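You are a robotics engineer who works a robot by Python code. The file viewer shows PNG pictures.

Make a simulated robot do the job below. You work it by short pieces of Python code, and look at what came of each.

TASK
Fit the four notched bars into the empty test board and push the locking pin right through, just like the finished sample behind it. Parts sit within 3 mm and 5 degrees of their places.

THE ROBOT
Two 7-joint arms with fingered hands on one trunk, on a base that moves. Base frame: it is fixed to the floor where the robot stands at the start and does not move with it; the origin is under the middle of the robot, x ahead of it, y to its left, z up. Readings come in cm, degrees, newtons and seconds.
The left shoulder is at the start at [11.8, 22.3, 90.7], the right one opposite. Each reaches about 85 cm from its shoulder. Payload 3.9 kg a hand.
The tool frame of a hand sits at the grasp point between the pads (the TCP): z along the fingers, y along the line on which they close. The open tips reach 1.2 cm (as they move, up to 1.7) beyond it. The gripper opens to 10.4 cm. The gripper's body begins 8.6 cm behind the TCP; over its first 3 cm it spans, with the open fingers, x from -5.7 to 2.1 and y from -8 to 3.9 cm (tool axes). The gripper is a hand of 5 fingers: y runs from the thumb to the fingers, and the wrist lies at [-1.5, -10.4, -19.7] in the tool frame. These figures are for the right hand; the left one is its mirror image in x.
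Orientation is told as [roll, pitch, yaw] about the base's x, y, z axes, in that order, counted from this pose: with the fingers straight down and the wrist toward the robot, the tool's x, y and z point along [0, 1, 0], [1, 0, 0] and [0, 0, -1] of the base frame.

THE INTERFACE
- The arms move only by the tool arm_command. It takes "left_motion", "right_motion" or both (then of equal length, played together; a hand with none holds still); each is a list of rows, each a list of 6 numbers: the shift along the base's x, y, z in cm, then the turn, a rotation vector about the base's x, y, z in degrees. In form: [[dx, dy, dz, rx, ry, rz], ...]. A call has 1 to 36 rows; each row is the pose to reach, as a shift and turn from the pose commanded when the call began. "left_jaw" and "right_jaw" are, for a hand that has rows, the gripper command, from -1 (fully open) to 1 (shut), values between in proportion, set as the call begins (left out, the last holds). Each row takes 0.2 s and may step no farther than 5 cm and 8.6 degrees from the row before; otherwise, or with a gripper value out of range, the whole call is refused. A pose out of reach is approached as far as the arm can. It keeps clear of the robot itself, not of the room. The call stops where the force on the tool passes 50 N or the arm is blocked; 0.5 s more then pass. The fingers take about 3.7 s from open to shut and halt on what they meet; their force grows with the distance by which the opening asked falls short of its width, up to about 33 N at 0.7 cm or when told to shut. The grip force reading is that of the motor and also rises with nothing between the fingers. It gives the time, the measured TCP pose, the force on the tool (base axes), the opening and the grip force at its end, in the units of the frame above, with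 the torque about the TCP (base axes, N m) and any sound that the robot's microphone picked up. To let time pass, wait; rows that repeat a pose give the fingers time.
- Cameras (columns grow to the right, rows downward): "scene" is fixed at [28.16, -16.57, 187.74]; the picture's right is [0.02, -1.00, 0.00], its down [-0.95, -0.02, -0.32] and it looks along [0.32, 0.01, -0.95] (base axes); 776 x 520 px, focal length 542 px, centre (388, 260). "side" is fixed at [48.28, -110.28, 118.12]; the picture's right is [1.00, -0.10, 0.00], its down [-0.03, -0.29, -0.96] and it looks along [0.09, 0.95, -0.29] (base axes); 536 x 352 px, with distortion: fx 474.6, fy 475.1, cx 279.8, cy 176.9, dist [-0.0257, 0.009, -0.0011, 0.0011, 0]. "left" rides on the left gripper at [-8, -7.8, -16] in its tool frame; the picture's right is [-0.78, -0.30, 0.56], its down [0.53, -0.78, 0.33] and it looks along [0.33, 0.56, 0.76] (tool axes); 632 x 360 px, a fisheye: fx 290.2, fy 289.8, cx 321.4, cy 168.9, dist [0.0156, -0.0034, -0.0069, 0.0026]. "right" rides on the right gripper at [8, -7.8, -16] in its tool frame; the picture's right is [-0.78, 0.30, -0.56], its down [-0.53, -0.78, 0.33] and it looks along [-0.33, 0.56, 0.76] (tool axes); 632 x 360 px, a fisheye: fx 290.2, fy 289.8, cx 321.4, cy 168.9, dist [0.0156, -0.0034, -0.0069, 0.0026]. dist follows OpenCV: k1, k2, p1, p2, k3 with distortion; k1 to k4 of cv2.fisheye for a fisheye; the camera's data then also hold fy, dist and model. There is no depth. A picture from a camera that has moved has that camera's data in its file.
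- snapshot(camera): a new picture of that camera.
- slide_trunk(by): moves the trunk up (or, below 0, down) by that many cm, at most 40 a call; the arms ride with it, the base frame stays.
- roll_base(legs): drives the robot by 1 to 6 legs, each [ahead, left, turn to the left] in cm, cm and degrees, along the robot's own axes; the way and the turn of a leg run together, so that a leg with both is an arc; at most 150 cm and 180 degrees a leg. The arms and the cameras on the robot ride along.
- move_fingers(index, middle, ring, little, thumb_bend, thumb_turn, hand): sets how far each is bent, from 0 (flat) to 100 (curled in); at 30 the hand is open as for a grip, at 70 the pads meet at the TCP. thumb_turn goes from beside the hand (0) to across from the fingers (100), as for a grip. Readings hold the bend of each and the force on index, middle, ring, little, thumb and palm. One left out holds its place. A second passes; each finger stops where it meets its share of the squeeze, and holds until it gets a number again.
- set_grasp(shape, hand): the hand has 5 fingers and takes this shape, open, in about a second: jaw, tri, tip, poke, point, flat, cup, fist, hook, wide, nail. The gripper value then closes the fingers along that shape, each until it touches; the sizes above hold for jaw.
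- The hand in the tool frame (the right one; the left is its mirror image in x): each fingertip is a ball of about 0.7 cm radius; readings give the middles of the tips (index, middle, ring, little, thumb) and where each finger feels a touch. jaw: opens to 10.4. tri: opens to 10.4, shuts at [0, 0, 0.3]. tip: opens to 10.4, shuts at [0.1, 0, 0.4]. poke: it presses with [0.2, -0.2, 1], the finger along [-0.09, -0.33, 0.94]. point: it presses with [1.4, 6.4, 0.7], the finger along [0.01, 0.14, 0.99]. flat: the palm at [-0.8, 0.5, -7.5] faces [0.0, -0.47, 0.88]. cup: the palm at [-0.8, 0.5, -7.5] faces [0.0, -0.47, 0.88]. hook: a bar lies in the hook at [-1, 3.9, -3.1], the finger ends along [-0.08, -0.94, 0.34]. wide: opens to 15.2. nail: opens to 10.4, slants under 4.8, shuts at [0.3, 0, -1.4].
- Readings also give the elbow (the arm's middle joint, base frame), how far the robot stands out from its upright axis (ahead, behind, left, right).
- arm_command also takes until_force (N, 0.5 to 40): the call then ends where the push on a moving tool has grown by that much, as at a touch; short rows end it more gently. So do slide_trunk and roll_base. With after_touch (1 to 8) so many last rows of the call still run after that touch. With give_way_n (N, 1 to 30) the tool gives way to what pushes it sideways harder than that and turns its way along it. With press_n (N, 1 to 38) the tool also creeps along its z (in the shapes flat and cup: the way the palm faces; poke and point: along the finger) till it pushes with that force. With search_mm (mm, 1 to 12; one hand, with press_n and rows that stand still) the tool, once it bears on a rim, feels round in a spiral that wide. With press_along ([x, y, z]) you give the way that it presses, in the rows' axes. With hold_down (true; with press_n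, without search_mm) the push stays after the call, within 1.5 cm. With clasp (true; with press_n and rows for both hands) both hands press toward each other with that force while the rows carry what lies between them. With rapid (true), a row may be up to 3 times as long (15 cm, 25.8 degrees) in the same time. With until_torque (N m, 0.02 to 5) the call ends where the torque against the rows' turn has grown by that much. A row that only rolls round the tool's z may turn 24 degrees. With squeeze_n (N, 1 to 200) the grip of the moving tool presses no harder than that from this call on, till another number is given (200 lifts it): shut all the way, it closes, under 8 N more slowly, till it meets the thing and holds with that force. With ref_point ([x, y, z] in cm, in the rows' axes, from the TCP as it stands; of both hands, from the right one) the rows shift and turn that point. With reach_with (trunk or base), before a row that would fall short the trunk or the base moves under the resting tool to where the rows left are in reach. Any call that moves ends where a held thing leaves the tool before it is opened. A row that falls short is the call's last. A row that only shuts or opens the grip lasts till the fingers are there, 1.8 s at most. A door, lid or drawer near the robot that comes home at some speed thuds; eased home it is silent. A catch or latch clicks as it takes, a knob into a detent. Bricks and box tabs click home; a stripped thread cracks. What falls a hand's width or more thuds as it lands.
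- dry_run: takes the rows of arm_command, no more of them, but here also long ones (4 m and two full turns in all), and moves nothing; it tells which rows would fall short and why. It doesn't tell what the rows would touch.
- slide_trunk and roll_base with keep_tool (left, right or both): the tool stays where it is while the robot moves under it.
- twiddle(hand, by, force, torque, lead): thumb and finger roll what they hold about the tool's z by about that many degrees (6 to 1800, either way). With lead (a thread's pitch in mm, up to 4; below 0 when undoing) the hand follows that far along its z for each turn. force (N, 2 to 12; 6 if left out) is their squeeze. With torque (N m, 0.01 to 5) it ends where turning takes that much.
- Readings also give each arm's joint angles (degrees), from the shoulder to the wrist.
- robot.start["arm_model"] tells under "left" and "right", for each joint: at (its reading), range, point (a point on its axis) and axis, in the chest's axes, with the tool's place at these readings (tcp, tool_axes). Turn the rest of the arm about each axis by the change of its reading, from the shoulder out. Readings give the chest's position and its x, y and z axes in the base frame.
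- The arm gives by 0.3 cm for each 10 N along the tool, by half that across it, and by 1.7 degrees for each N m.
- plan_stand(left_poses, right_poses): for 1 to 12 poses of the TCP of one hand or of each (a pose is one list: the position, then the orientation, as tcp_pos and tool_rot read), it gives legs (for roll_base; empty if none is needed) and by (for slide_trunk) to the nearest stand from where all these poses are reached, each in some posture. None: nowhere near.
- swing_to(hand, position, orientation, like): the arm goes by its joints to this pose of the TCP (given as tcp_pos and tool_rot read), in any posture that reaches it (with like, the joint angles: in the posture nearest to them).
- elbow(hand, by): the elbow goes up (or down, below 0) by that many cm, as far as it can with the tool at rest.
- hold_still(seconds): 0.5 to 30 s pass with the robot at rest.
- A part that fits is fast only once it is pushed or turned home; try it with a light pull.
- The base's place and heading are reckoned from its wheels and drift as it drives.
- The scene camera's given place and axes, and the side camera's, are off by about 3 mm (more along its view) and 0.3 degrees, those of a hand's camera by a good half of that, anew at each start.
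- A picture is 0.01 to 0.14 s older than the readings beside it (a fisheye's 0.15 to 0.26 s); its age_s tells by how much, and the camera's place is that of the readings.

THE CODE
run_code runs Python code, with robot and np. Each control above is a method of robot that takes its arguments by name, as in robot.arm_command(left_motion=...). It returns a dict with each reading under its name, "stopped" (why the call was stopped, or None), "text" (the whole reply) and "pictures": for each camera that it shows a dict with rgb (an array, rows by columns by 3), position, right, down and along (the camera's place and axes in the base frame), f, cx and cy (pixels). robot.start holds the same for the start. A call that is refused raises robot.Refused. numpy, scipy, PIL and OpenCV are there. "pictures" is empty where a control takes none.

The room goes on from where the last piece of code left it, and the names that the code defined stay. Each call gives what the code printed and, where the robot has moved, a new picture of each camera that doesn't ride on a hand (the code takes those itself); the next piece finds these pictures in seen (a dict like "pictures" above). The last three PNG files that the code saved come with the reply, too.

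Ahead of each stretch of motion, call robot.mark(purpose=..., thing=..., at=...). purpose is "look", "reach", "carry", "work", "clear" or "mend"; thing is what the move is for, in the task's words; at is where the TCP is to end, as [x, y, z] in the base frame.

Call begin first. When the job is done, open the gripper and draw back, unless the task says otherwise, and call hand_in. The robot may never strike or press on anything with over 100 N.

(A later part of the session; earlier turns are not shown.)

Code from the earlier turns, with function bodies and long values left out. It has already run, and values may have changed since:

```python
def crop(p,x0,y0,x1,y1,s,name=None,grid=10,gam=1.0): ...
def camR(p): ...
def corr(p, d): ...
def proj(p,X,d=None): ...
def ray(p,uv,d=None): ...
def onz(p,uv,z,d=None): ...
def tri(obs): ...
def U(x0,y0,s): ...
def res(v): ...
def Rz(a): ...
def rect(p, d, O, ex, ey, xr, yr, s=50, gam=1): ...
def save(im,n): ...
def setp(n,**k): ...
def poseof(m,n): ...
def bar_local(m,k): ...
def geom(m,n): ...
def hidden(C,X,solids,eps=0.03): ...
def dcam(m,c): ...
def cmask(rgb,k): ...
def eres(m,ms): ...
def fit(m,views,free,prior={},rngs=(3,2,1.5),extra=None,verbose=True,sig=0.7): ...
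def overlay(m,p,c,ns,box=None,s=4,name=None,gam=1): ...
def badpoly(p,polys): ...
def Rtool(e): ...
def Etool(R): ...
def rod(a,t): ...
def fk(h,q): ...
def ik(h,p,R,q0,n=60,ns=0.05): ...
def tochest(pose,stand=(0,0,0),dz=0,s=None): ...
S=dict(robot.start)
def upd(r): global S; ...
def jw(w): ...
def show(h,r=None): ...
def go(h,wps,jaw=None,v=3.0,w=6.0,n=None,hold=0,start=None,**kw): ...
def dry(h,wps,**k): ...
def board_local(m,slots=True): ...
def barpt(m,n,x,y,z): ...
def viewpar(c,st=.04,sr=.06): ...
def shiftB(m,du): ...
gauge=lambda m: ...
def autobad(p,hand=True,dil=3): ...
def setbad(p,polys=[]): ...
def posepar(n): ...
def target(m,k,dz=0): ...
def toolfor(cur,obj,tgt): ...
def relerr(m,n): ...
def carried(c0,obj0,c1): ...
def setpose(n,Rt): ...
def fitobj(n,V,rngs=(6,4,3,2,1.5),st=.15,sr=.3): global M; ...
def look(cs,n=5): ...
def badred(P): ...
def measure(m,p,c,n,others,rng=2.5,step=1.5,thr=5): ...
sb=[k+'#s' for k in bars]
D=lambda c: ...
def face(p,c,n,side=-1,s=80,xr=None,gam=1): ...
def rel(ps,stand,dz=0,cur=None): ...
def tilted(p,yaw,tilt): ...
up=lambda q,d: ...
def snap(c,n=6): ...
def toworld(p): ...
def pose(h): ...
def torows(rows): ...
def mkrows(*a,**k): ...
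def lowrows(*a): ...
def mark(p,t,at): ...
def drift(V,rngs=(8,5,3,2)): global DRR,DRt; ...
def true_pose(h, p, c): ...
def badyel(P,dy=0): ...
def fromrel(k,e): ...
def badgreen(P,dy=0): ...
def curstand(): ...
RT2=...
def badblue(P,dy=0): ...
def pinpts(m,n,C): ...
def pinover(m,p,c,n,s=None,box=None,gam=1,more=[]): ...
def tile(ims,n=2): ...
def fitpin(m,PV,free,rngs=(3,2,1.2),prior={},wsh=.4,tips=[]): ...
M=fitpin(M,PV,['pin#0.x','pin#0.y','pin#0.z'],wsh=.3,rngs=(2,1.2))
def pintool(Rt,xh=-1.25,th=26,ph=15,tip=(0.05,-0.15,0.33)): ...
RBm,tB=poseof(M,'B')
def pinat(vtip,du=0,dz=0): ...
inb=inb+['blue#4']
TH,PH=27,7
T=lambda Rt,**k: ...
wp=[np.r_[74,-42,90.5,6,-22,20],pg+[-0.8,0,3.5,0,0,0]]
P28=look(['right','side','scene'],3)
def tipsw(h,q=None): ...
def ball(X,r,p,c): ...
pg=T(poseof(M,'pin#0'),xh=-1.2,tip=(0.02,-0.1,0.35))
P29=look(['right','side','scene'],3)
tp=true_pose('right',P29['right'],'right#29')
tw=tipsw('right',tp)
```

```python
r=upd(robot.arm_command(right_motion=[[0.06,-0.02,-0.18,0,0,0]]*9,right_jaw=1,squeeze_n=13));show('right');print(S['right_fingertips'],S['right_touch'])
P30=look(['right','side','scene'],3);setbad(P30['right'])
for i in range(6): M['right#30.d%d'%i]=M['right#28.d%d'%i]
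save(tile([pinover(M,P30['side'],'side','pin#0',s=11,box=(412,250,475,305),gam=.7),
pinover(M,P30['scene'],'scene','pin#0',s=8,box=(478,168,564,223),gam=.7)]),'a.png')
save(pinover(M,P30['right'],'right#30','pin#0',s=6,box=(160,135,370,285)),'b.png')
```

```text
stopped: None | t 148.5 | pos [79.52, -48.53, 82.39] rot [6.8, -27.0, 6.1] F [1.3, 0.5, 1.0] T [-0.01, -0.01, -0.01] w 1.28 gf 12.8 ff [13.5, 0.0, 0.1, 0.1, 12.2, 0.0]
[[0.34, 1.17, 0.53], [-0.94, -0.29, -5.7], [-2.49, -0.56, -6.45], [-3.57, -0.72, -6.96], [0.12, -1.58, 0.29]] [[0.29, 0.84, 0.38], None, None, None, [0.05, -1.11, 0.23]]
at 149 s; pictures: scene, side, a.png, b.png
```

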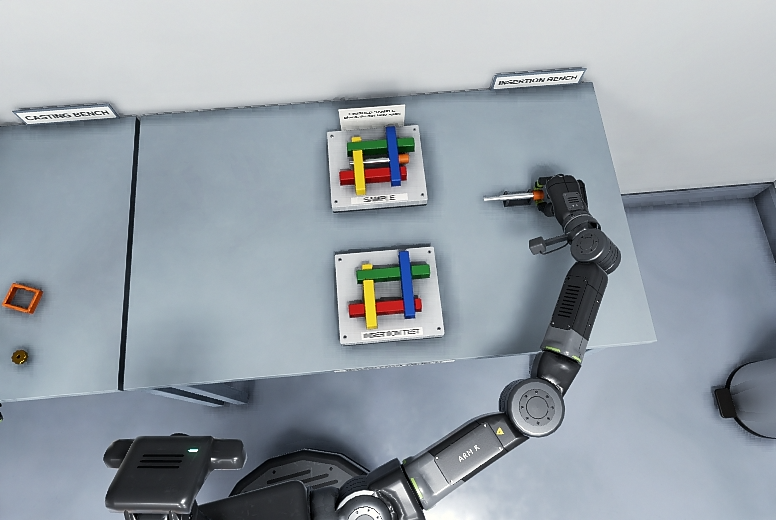

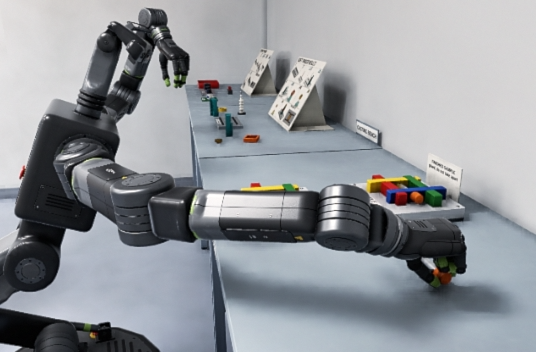

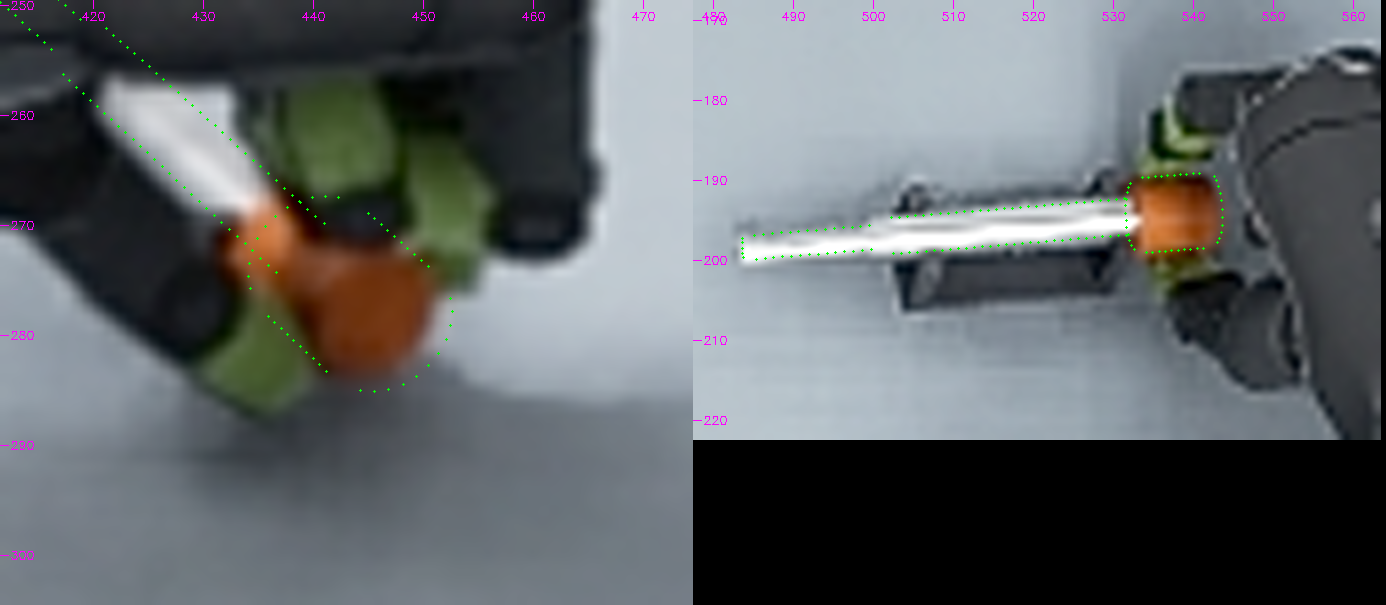

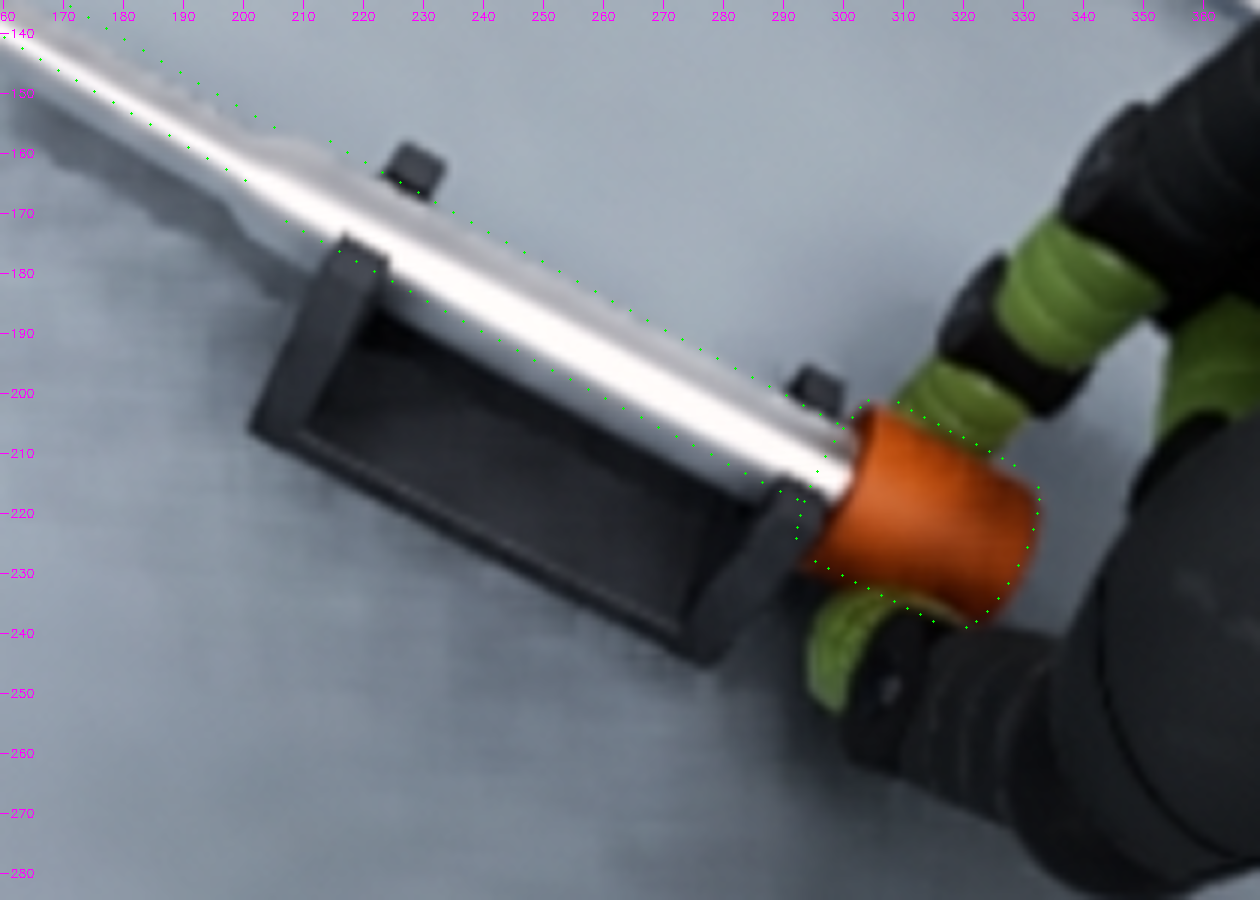

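```python
c0=pose('right');obj0=poseof(M,'pin#0')
mark('carry','locking pin',T(pinat(3.3)))
r=go('right',[c0+[-0.2,0,2.5,0,0,0]],v=1.0,hold=1);print(S['right_fingertips'],S['right_touch'])
P31=look(['right','side','scene'],3);setbad(P31['right'])
for i in range(6): M['right#31.d%d'%i]=M['right#28.d%d'%i]
fitobj(None,[(P31['right'],'right#31',['S']+sb)],rngs=(4,2),st=.15,sr=.2)
setpose('pin#1',carried(c0,obj0,pose('right')))
save(tile([pinover(M,P31['side'],'side','pin#1',s=8,box=(395,220,480,295),gam=.7),
pinover(M,P31['scene'],'scene','pin#1',s=8,box=(478,158,564,223),gam=.7)]),'a.png')
save(pinover(M,P31['right'],'right#31','pin#1',s=6,box=(140,110,370,285)),'b.png')
```

```text
stopped: None | t 150.2 | pos [79.38, -48.5, 84.81] rot [6.8, -27.0, 6.3] F [0.3, 0.1, -0.7] T [-0.03, 0.02, -0.06] w 1.27 gf 12.8 ff [12.9, 0.1, 0.1, 0.0, 12.6, 0.1]
[[0.34, 1.17, 0.53], [-0.88, -0.27, -5.89], [-2.46, -0.45, -6.64], [-3.78, -0.52, -7.06], [-0.03, -1.6, 0.31]] [[0.29, 0.81, 0.35], None, None, None, [0.08, -1.07, 0.19]]
right#31.d0 0.064(0.089); right#31.d1 -0.059(0.058); right#31.d2 -0.066(0.075); right#31.d3 0.052(0.075); right#31.d4 -0.114(0.128); right#31.d5 -0.047(0.145)
[('right#31', 'S', 87, 0.06), ('right#31', 'red#s', 72, 0.22), ('right#31', 'green#s', 64, 0.2), ('right#31', 'blue#s', 113, 0.28)]
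at 150 s; pictures: scene, side, a.png, b.png
```

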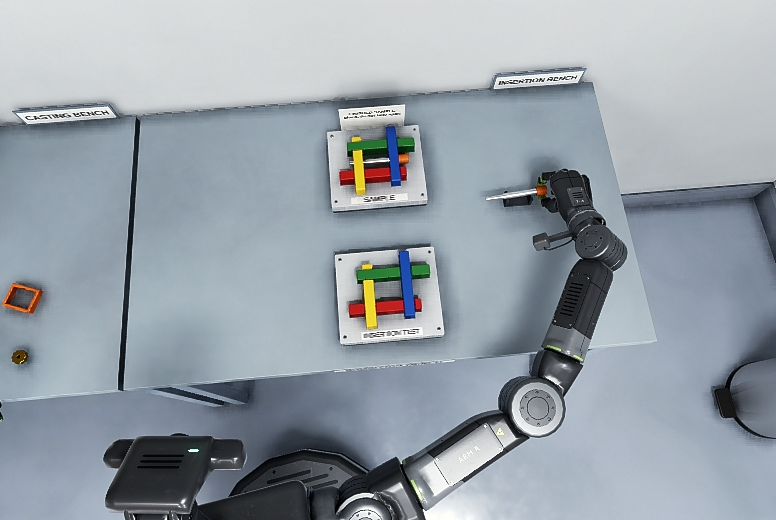

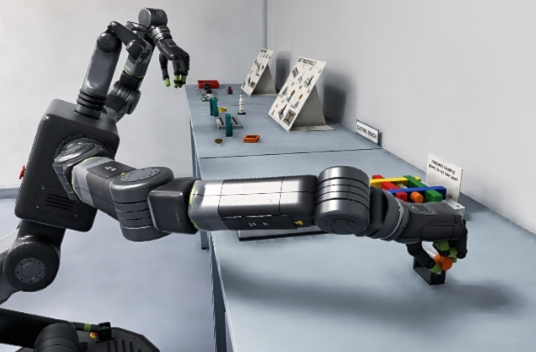

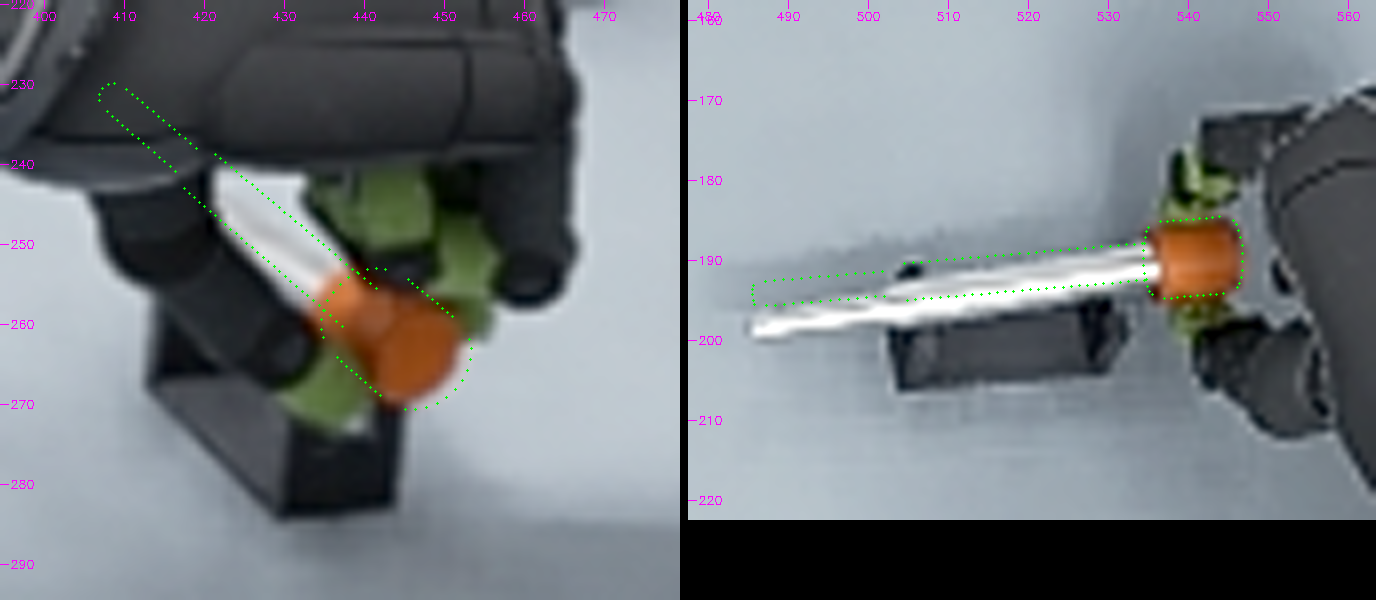

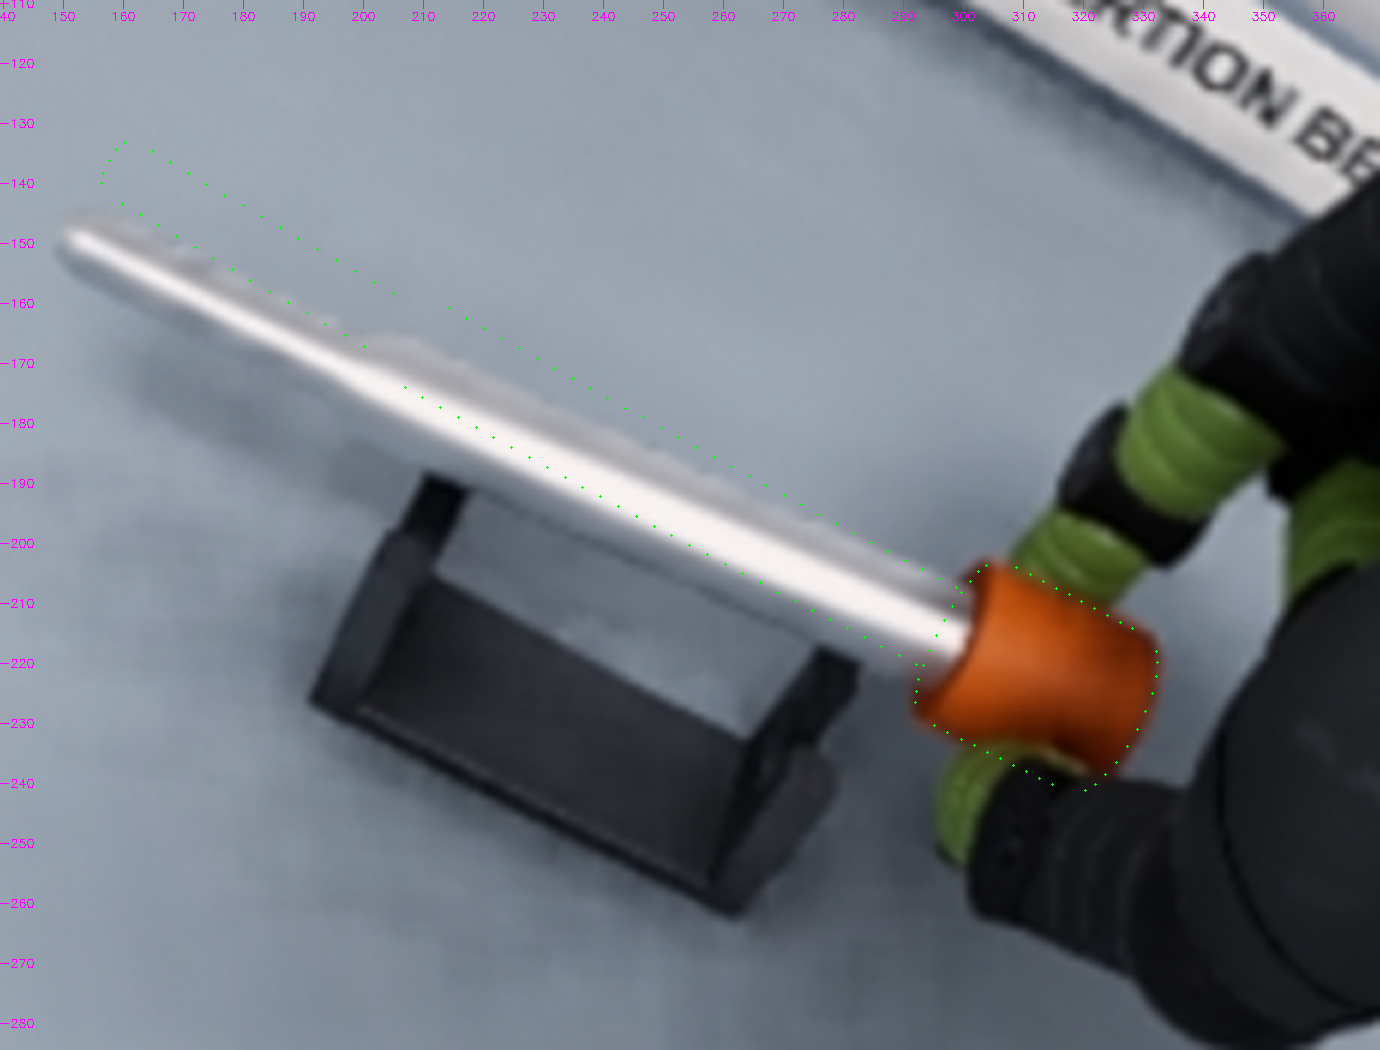

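```python
def pbad(p,polys=[]):
    q={'rgb':p['rgb'],'model':p.get('model')};badpoly(q,polys);p['pbad']=q['bad']
def pinpar(n): return [n+'.'+k for k in ['x','y','z','yaw','ry']]
X,e=tri([(P31['right'],np.array([150.4,147.8]),D('right#31')),(P31['scene'],np.array([485.5,198.4]),D('scene'))]);print(X,e,barpt(M,'pin#1',10.6,0,0))
h=barpt(M,'pin#1',-1.1,0,0);a=(X-h)/np.linalg.norm(X-h);o=h+a*1.1
setp('pin#1',x=o[0],y=o[1],z=o[2],yaw=np.degrees(np.arctan2(a[1],a[0])),ry=-np.degrees(np.arcsin(a[2])),rx=0)
pbad(P31['right'],[[(293,236),(304,230),(326,234),(330,260),(293,260)]]);pbad(P31['side'],[[(380,200),(470,200),(470,256),(441,256),(441,270),(380,275)]]);pbad(P31['scene'],[[(500,197),(533,194),(535,210),(500,210)]])
PV=[(P31['right'],'right#31','pin#1'),(P31['scene'],'scene','pin#1'),(P31['side'],'side','pin#1')]
M=fitpin(M,PV,pinpar('pin#1'),rngs=(3,2,1.5),wsh=.4,tips=[(P31['right'],'right#31','pin#1',np.array([150.4,147.8]))])
save(tile([pinover(M,P31['side'],'side','pin#1',s=8,box=(395,220,480,295),gam=.7),
pinover(M,P31['scene'],'scene','pin#1',s=8,box=(478,158,564,223),gam=.7)]),'a.png')
save(pinover(M,P31['right'],'right#31','pin#1',s=6,box=(140,110,370,285)),'b.png')
def inhand(n,q=None):
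    q=pose('right') if q is None else q;R,t=poseof(M,n);return Rtool(q[3:]).T@(t-q[:3]),(Rtool(q[3:]).T@R[:,0]).round(3).tolist()
print(inhand('pin#1'))
```

```text
[ 77.31 -36.73  84.23] [array([ 0.1, -0. ]), array([-0.,  0.])] [ 77.98 -36.73  84.8 ]
pin#1.x 78.972(0.028); pin#1.y -47.231(0.018); pin#1.z 84.866(0.023); pin#1.yaw 99.791(0.346); pin#1.ry 2.812(0.299)
(array([ 1.23, -0.22, -0.03]), [0.988, -0.075, 0.135])
at 150 s; pictures: a.png, b.png
```

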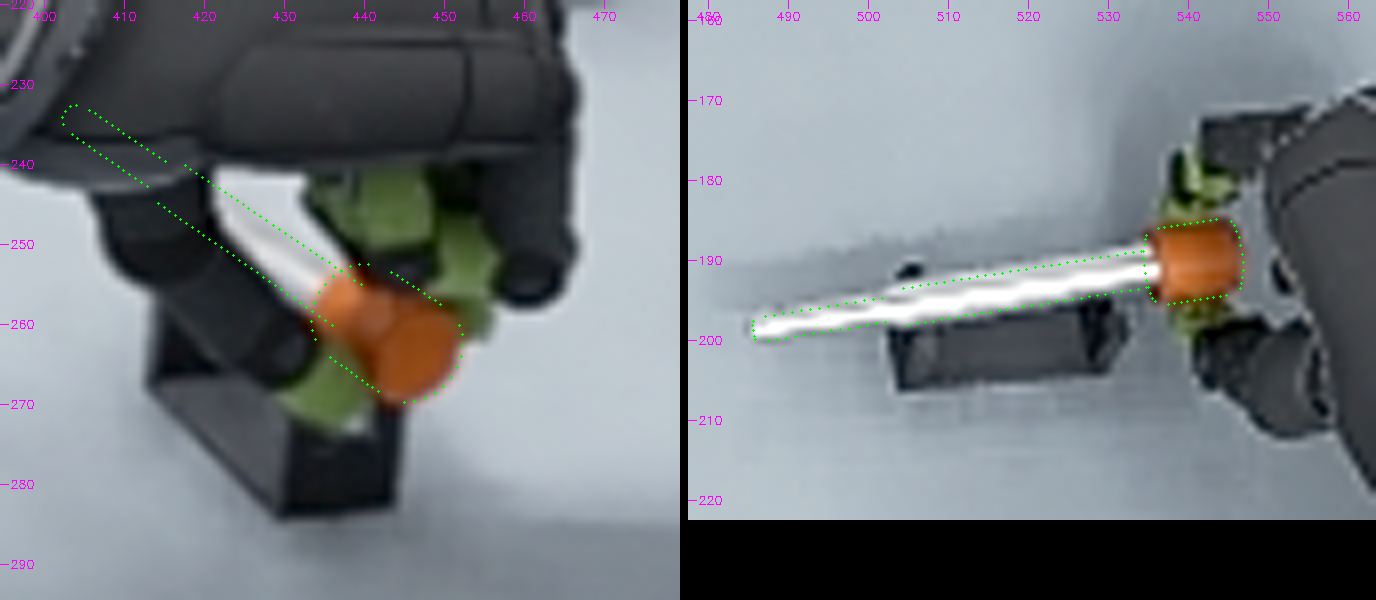

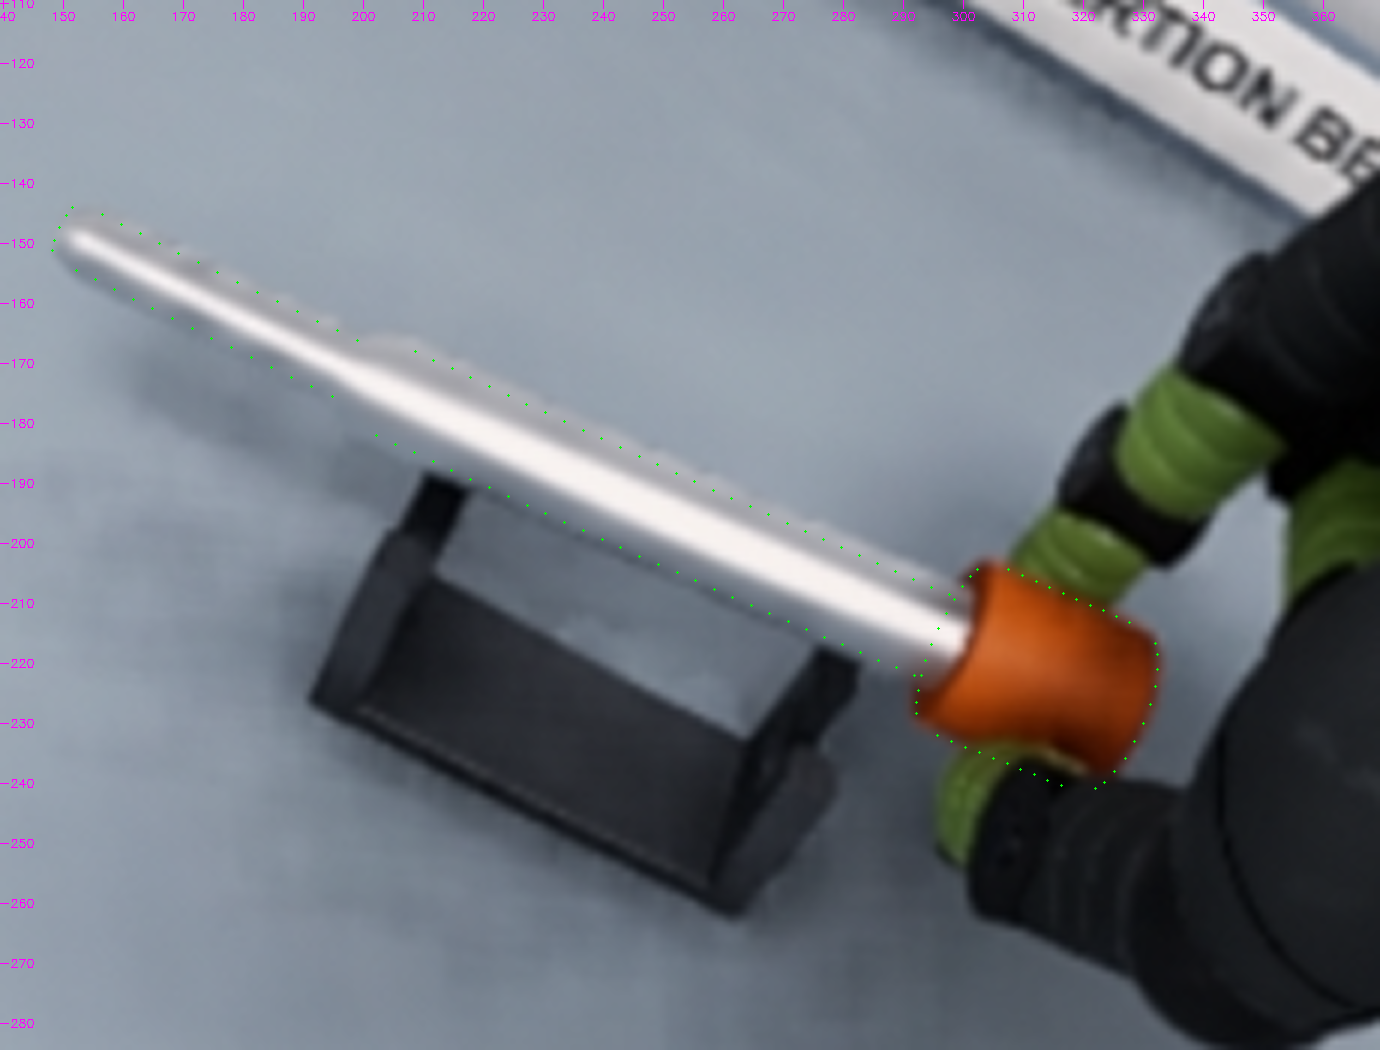

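```python
c0=pose('right');obj0=poseof(M,'pin#1')
F=lambda *a:toolfor(c0,obj0,pinat(*a))
wp=[F(-20.5,14.5,1.6),F(-11.5,1.0,0.9),F(-6.3,0,0.15)];print(wp[-1],dry('right',wp+[F(3.5)],v=2.2))
r=go('right',wp,v=2.2,hold=2);print(S['right_fingertips'],S['right_touch'],S['right_joint angles'],S['right_elbow'])
P32=look(['right','side','scene'],3)
setpose('pin#2',carried(c0,obj0,pose('right')))
setbad(P32['right'],[RT2,[(143,140),(156,138),(305,200),(295,232),(143,157)]])
fitobj(None,[(P32['right'],'right#32',inb)],rngs=(8,5,3,2),st=.15,sr=.3)
def holering(v,r_): t=np.linspace(0,2*np.pi,20);return tB+np.c_[r_*np.cos(t),np.full(20,v),1.43+r_*np.sin(t)]@RBm.T
def pinviews(P,c,n):
    hr=[holering(-4.77,.85)]
    save(tile([pinover(M,P['side'],'side',n,s=9,box=(255,175,332,250),gam=.7,more=hr),pinover(M,P['scene'],'scene',n,s=6,box=(360,235,485,340),gam=.7,more=hr)]),'a.png')
    save(pinover(M,P['right'],c,n,s=5,box=(80,60,370,285),gam=.7,more=hr+[holering(2.8,.65)]),'b.png')
pinviews(P32,'right#32','pin#2')
```

```text
[ 59.08 -34.69  84.57   9.95 -26.8    1.63] every row is in reach
right fingertips at the last pose, as now bent (base frame): [[59.3, -24.6, 84.6], [55.3, -27.0, 89.4], [55.1, -28.7, 89.7], [54.8, -30.0, 89.9], [56.8, -25.0, 83.5]]
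stopped: None | t 154.8 | pos [59.18, -34.67, 84.86] rot [9.8, -26.5, 1.5] F [-0.7, -0.6, -0.8] T [0.0, -0.02, 0.01] w 1.3 gf 13.3 ff [12.6, 0.0, 0.0, 0.1, 12.3, 0.1]
[[0.34, 1.17, 0.53], [-0.88, -0.27, -5.89], [-2.46, -0.45, -6.64], [-3.78, -0.52, -7.06], [0.33, -1.63, 0.26]] [[0.28, 0.81, 0.44], None, None, None, [0.32, -1.12, 0.18]] [-38.7, 63.8, 86.2, 116.6, 81.9, -51.5, 16.5] [14.35, -45.4, 84.5]
right#32.d0 0.136(0.018); right#32.d1 -0.048(0.023); right#32.d2 -0.153(0.020); right#32.d3 -0.093(0.056); right#32.d4 -0.288(0.066); right#32.d5 -0.204(0.050)
[('right#32', 'B', 332, 0.34), ('right#32', 'red#6', 233, 0.29), ('right#32', 'yellow#4', 127, 0.18), ('right#32', 'green#4', 213, 0.29), ('right#32', 'blue#4', 238, 0.25)]
at 155 s; pictures: scene, side, a.png, b.png
```

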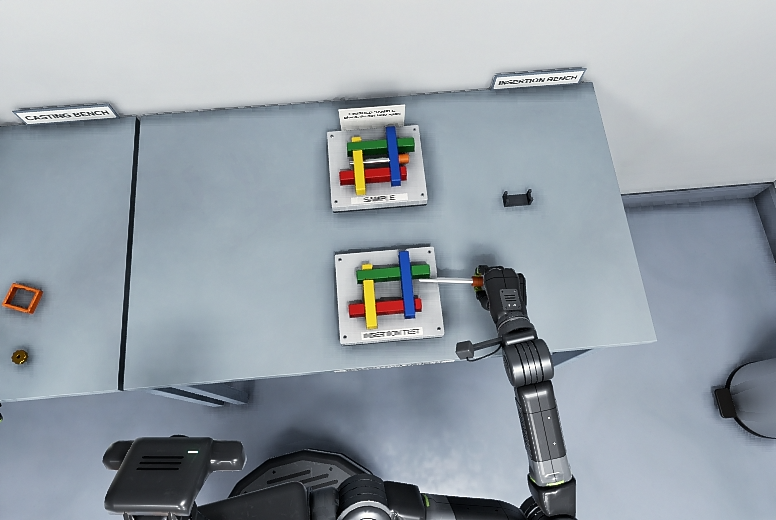

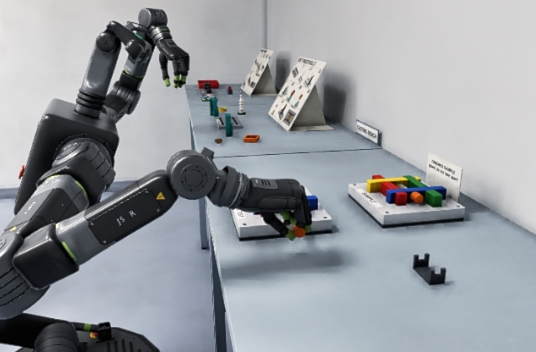

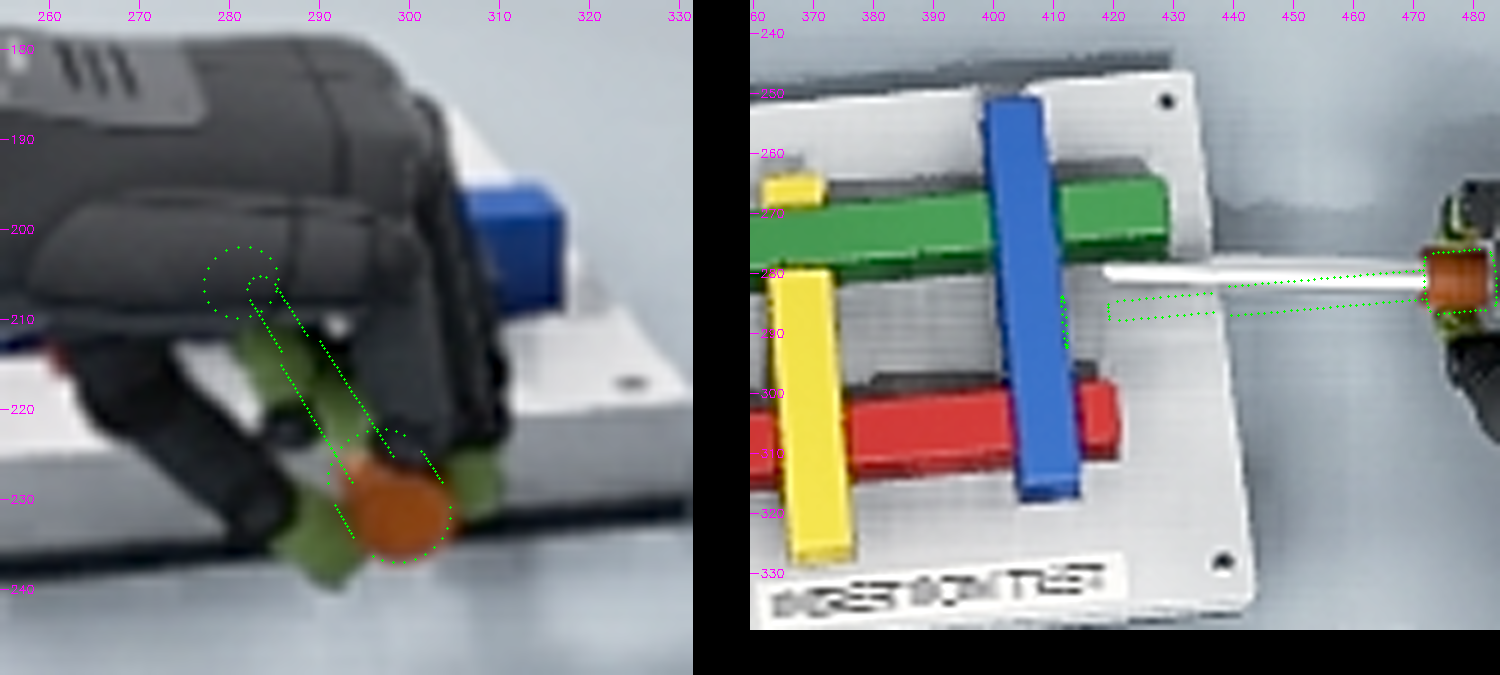

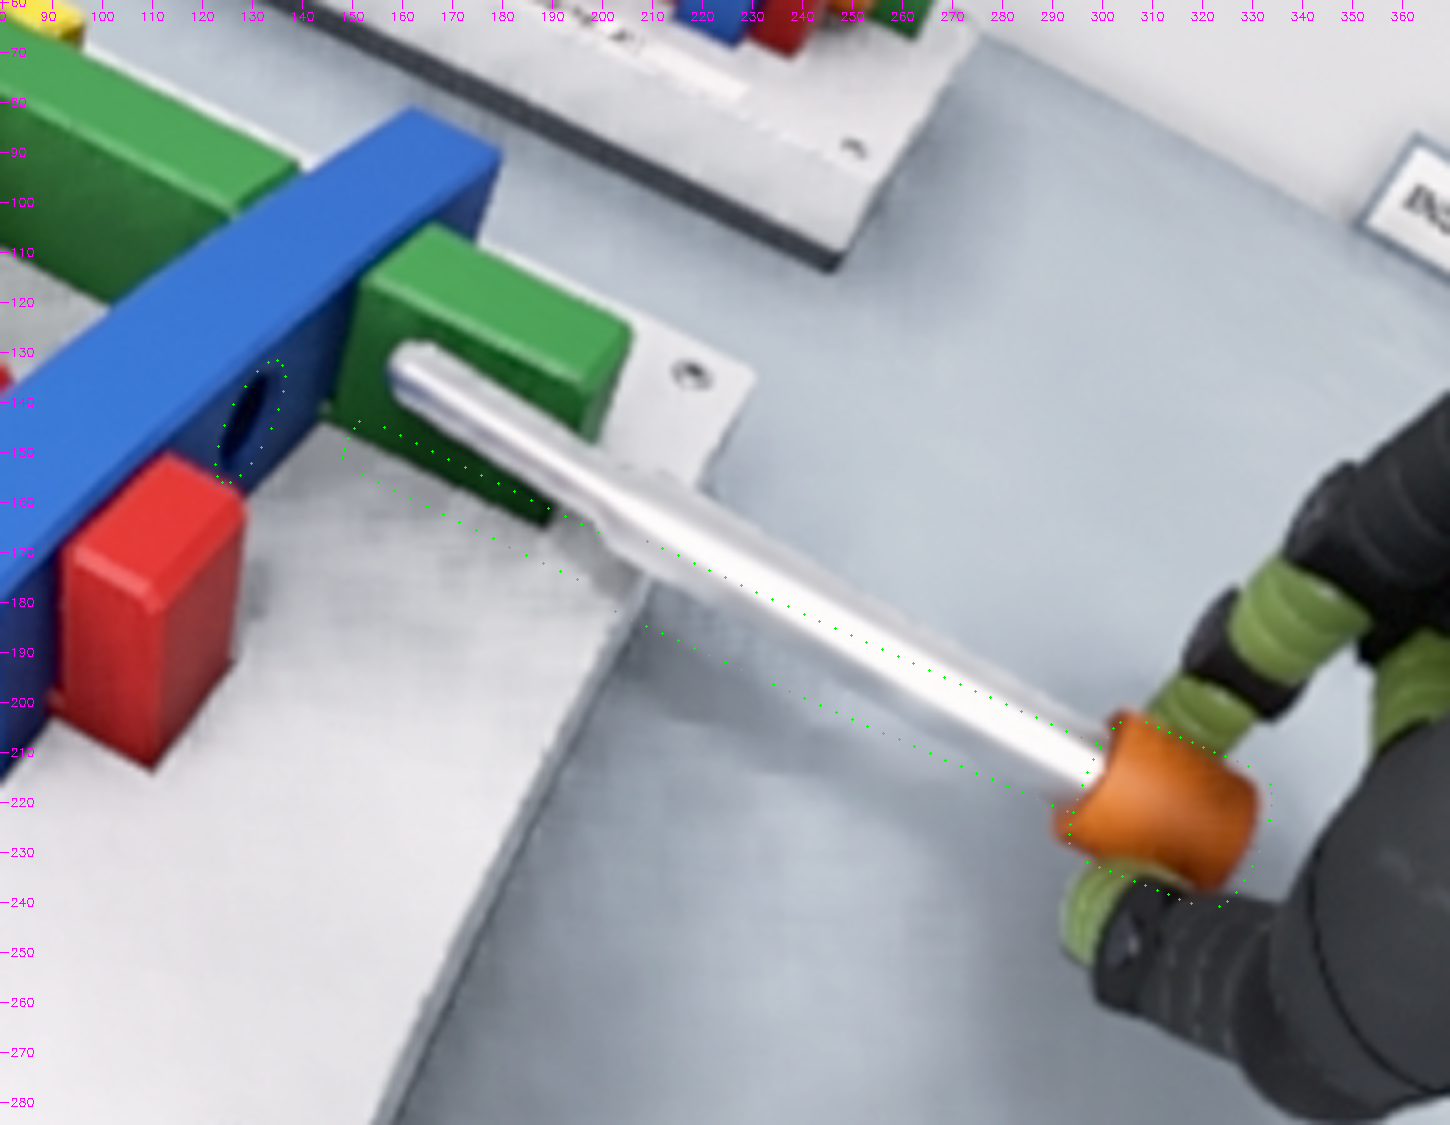

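```python
def bco(X): return RBm.T@(X-tB)-[0,0,1.42]
def pinfit(n,P,c,tip_hand,tip_scene):
    X,e=tri([(P['right'],np.array(tip_hand),D(c)),(P['scene'],np.array(tip_scene),D('scene'))]);print('tip by two rays',bco(X),e)
    h=barpt(M,n,-1.1,0,0);a=(X-h)/np.linalg.norm(X-h);o=h+a*1.1
    setp(n,x=o[0],y=o[1],z=o[2],yaw=np.degrees(np.arctan2(a[1],a[0])),ry=-np.degrees(np.arcsin(a[2])),rx=0)
    return pinrefine(n,P,c)
def pinrefine(n,P,c,rngs=(3,2,1.5)):
    global M
    pbad(P['right'],[[(291,236),(302,228),(326,233),(330,260),(291,260)]])
    u0,v0=proj(P['side'],barpt(M,n,-2,0,0),D('side'))[0];pbad(P['side'],[[(u0-60,v0-60),(u0+20,v0-60),(u0+20,v0-4),(u0-5,v0-4),(u0-5,v0+10),(u0-60,v0+10)]])
    M=fitpin(M,[(P['right'],c,n),(P['scene'],'scene',n),(P['side'],'side',n)],pinpar(n),rngs=rngs,wsh=.5)
    print('tip',bco(barpt(M,n,M['pin.l2'],0,0)),'head',bco(barpt(M,n,-1,0,0)),'in hand',inhand(n))
pinfit('pin#2',P32,'right#32',[158.8,131.3],[418.4,279.6])
c0=pose('right');Rt_=Rtool(c0[3:]);hh=barpt(M,'pin#2',-1.1,0,0)-Rt_[:,0]*.25
ah=np.array(inhand('pin#2')[1]);ah[1]=-0.012;a=Rt_@ah/np.linalg.norm(ah);o=hh+1.1*a
setp('pin#e',x=o[0],y=o[1],z=o[2],yaw=np.degrees(np.arctan2(a[1],a[0])),ry=-np.degrees(np.arcsin(a[2])),rx=0);obj0=poseof(M,'pin#e')
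q=toolfor(c0,obj0,pinat(-5.9,0,0.1));print(q-c0)
pinviews(P32,'right#32','pin#2')
```

```text
tip by two rays [ 1.35 -6.12  0.95] [array([ 0.4, -0. ]), array([-0.1,  0.1])]
pin#2.x 59.070(0.031); pin#2.y -33.272(0.022); pin#2.z 84.876(0.026); pin#2.yaw 90.796(0.426); pin#2.ry -3.521(0.369)
tip [ 1.4  -6.18  0.99] head [  0.26 -17.71   0.28] in hand (array([ 1.33, -0.04,  0.19]), [0.992, 0.04, 0.122])
[-0.3   0.43 -0.14 -2.45 -0.05  4.05]
at 155 s; pictures: a.png, b.png
```

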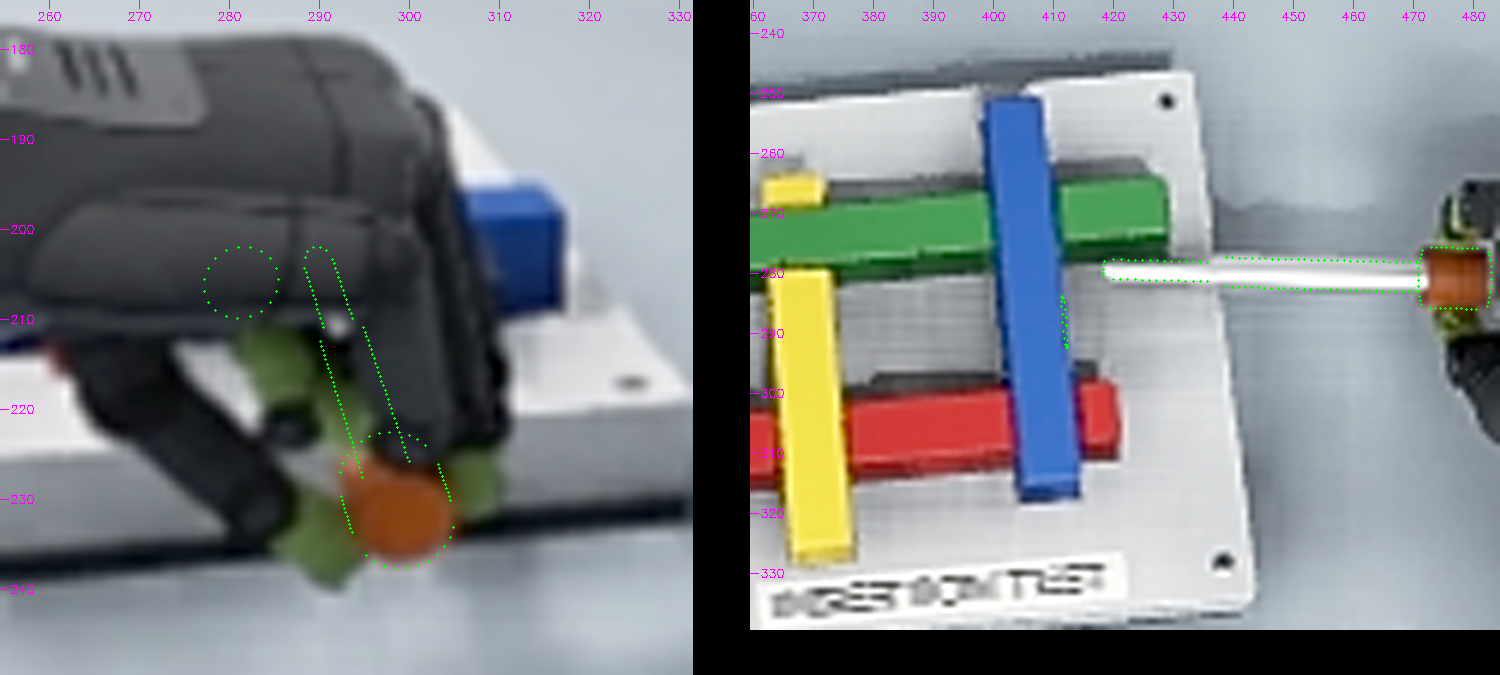

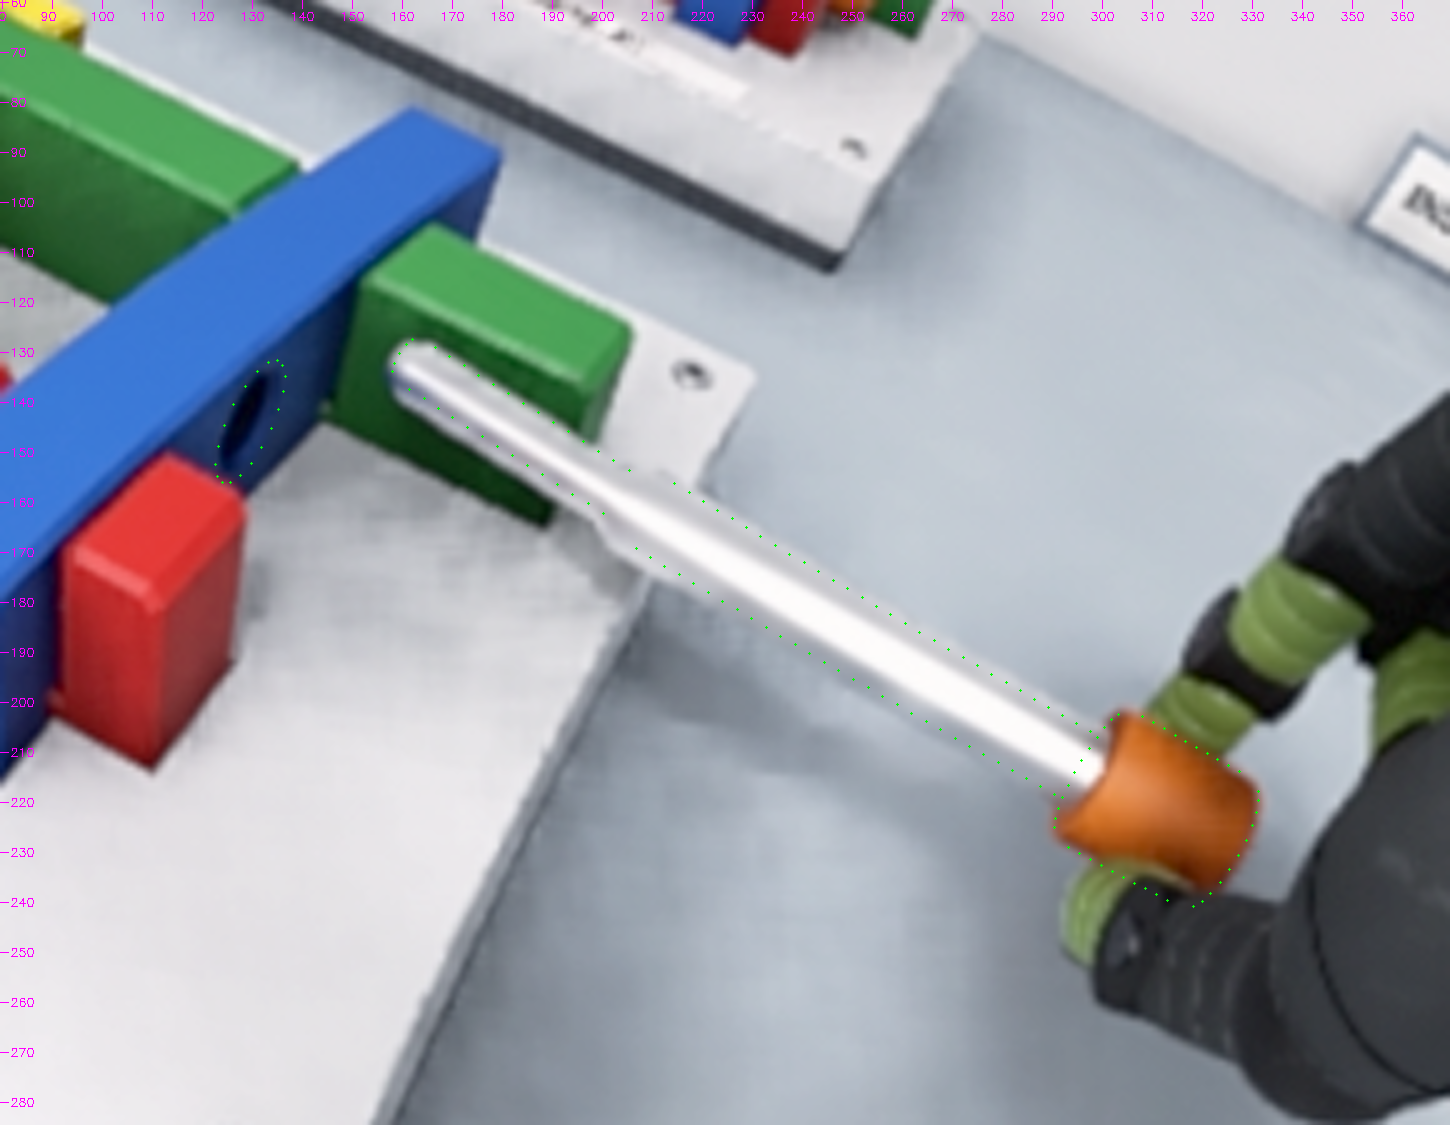

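```python
r=go('right',[q],v=0.6,w=1.6,hold=2,jaw=1,squeeze_n=8);print(S['right_fingertips'],S['right_touch'])
P33=look(['right','side','scene'],3)
setpose('pin#3',carried(c0,obj0,pose('right')))
PINB=[(140,140),(160,125),(305,200),(295,232),(143,160)]
setbad(P33['right'],[RT2,PINB])
fitobj(None,[(P33['right'],'right#33',inb)],rngs=(8,5,3,2),st=.15,sr=.3)
print('predicted tip',bco(barpt(M,'pin#3',10.6,0,0)))
pinviews(P33,'right#33','pin#3')
```

```text
stopped: None | t 156.3 | pos [58.88, -34.37, 84.53] rot [7.7, -26.8, 5.2] F [-0.5, -0.4, -0.4] T [-0.03, -0.02, 0.01] w 1.16 gf 7.8 ff [7.9, 0.0, 0.0, 0.0, 7.8, 0.0]
[[0.07, 1.14, 0.54], [-0.88, -0.27, -5.89], [-2.46, -0.45, -6.64], [-3.78, -0.52, -7.06], [0.2, -1.74, 0.17]] [[0.1, 0.81, 0.37], None, None, None, [0.15, -1.23, 0.17]]
right#33.d0 0.119(0.015); right#33.d1 -0.140(0.018); right#33.d2 0.041(0.019); right#33.d3 0.053(0.044); right#33.d4 -0.045(0.056); right#33.d5 -0.107(0.041)
[('right#33', 'B', 329, 0.12), ('right#33', 'red#6', 237, 0.34), ('right#33', 'yellow#4', 143, 0.23), ('right#33', 'green#4', 216, 0.24), ('right#33', 'blue#4', 240, 0.3)]
predicted tip [ 0.02 -6.03 -0.03]
at 156 s; pictures: scene, side, a.png, b.png
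```

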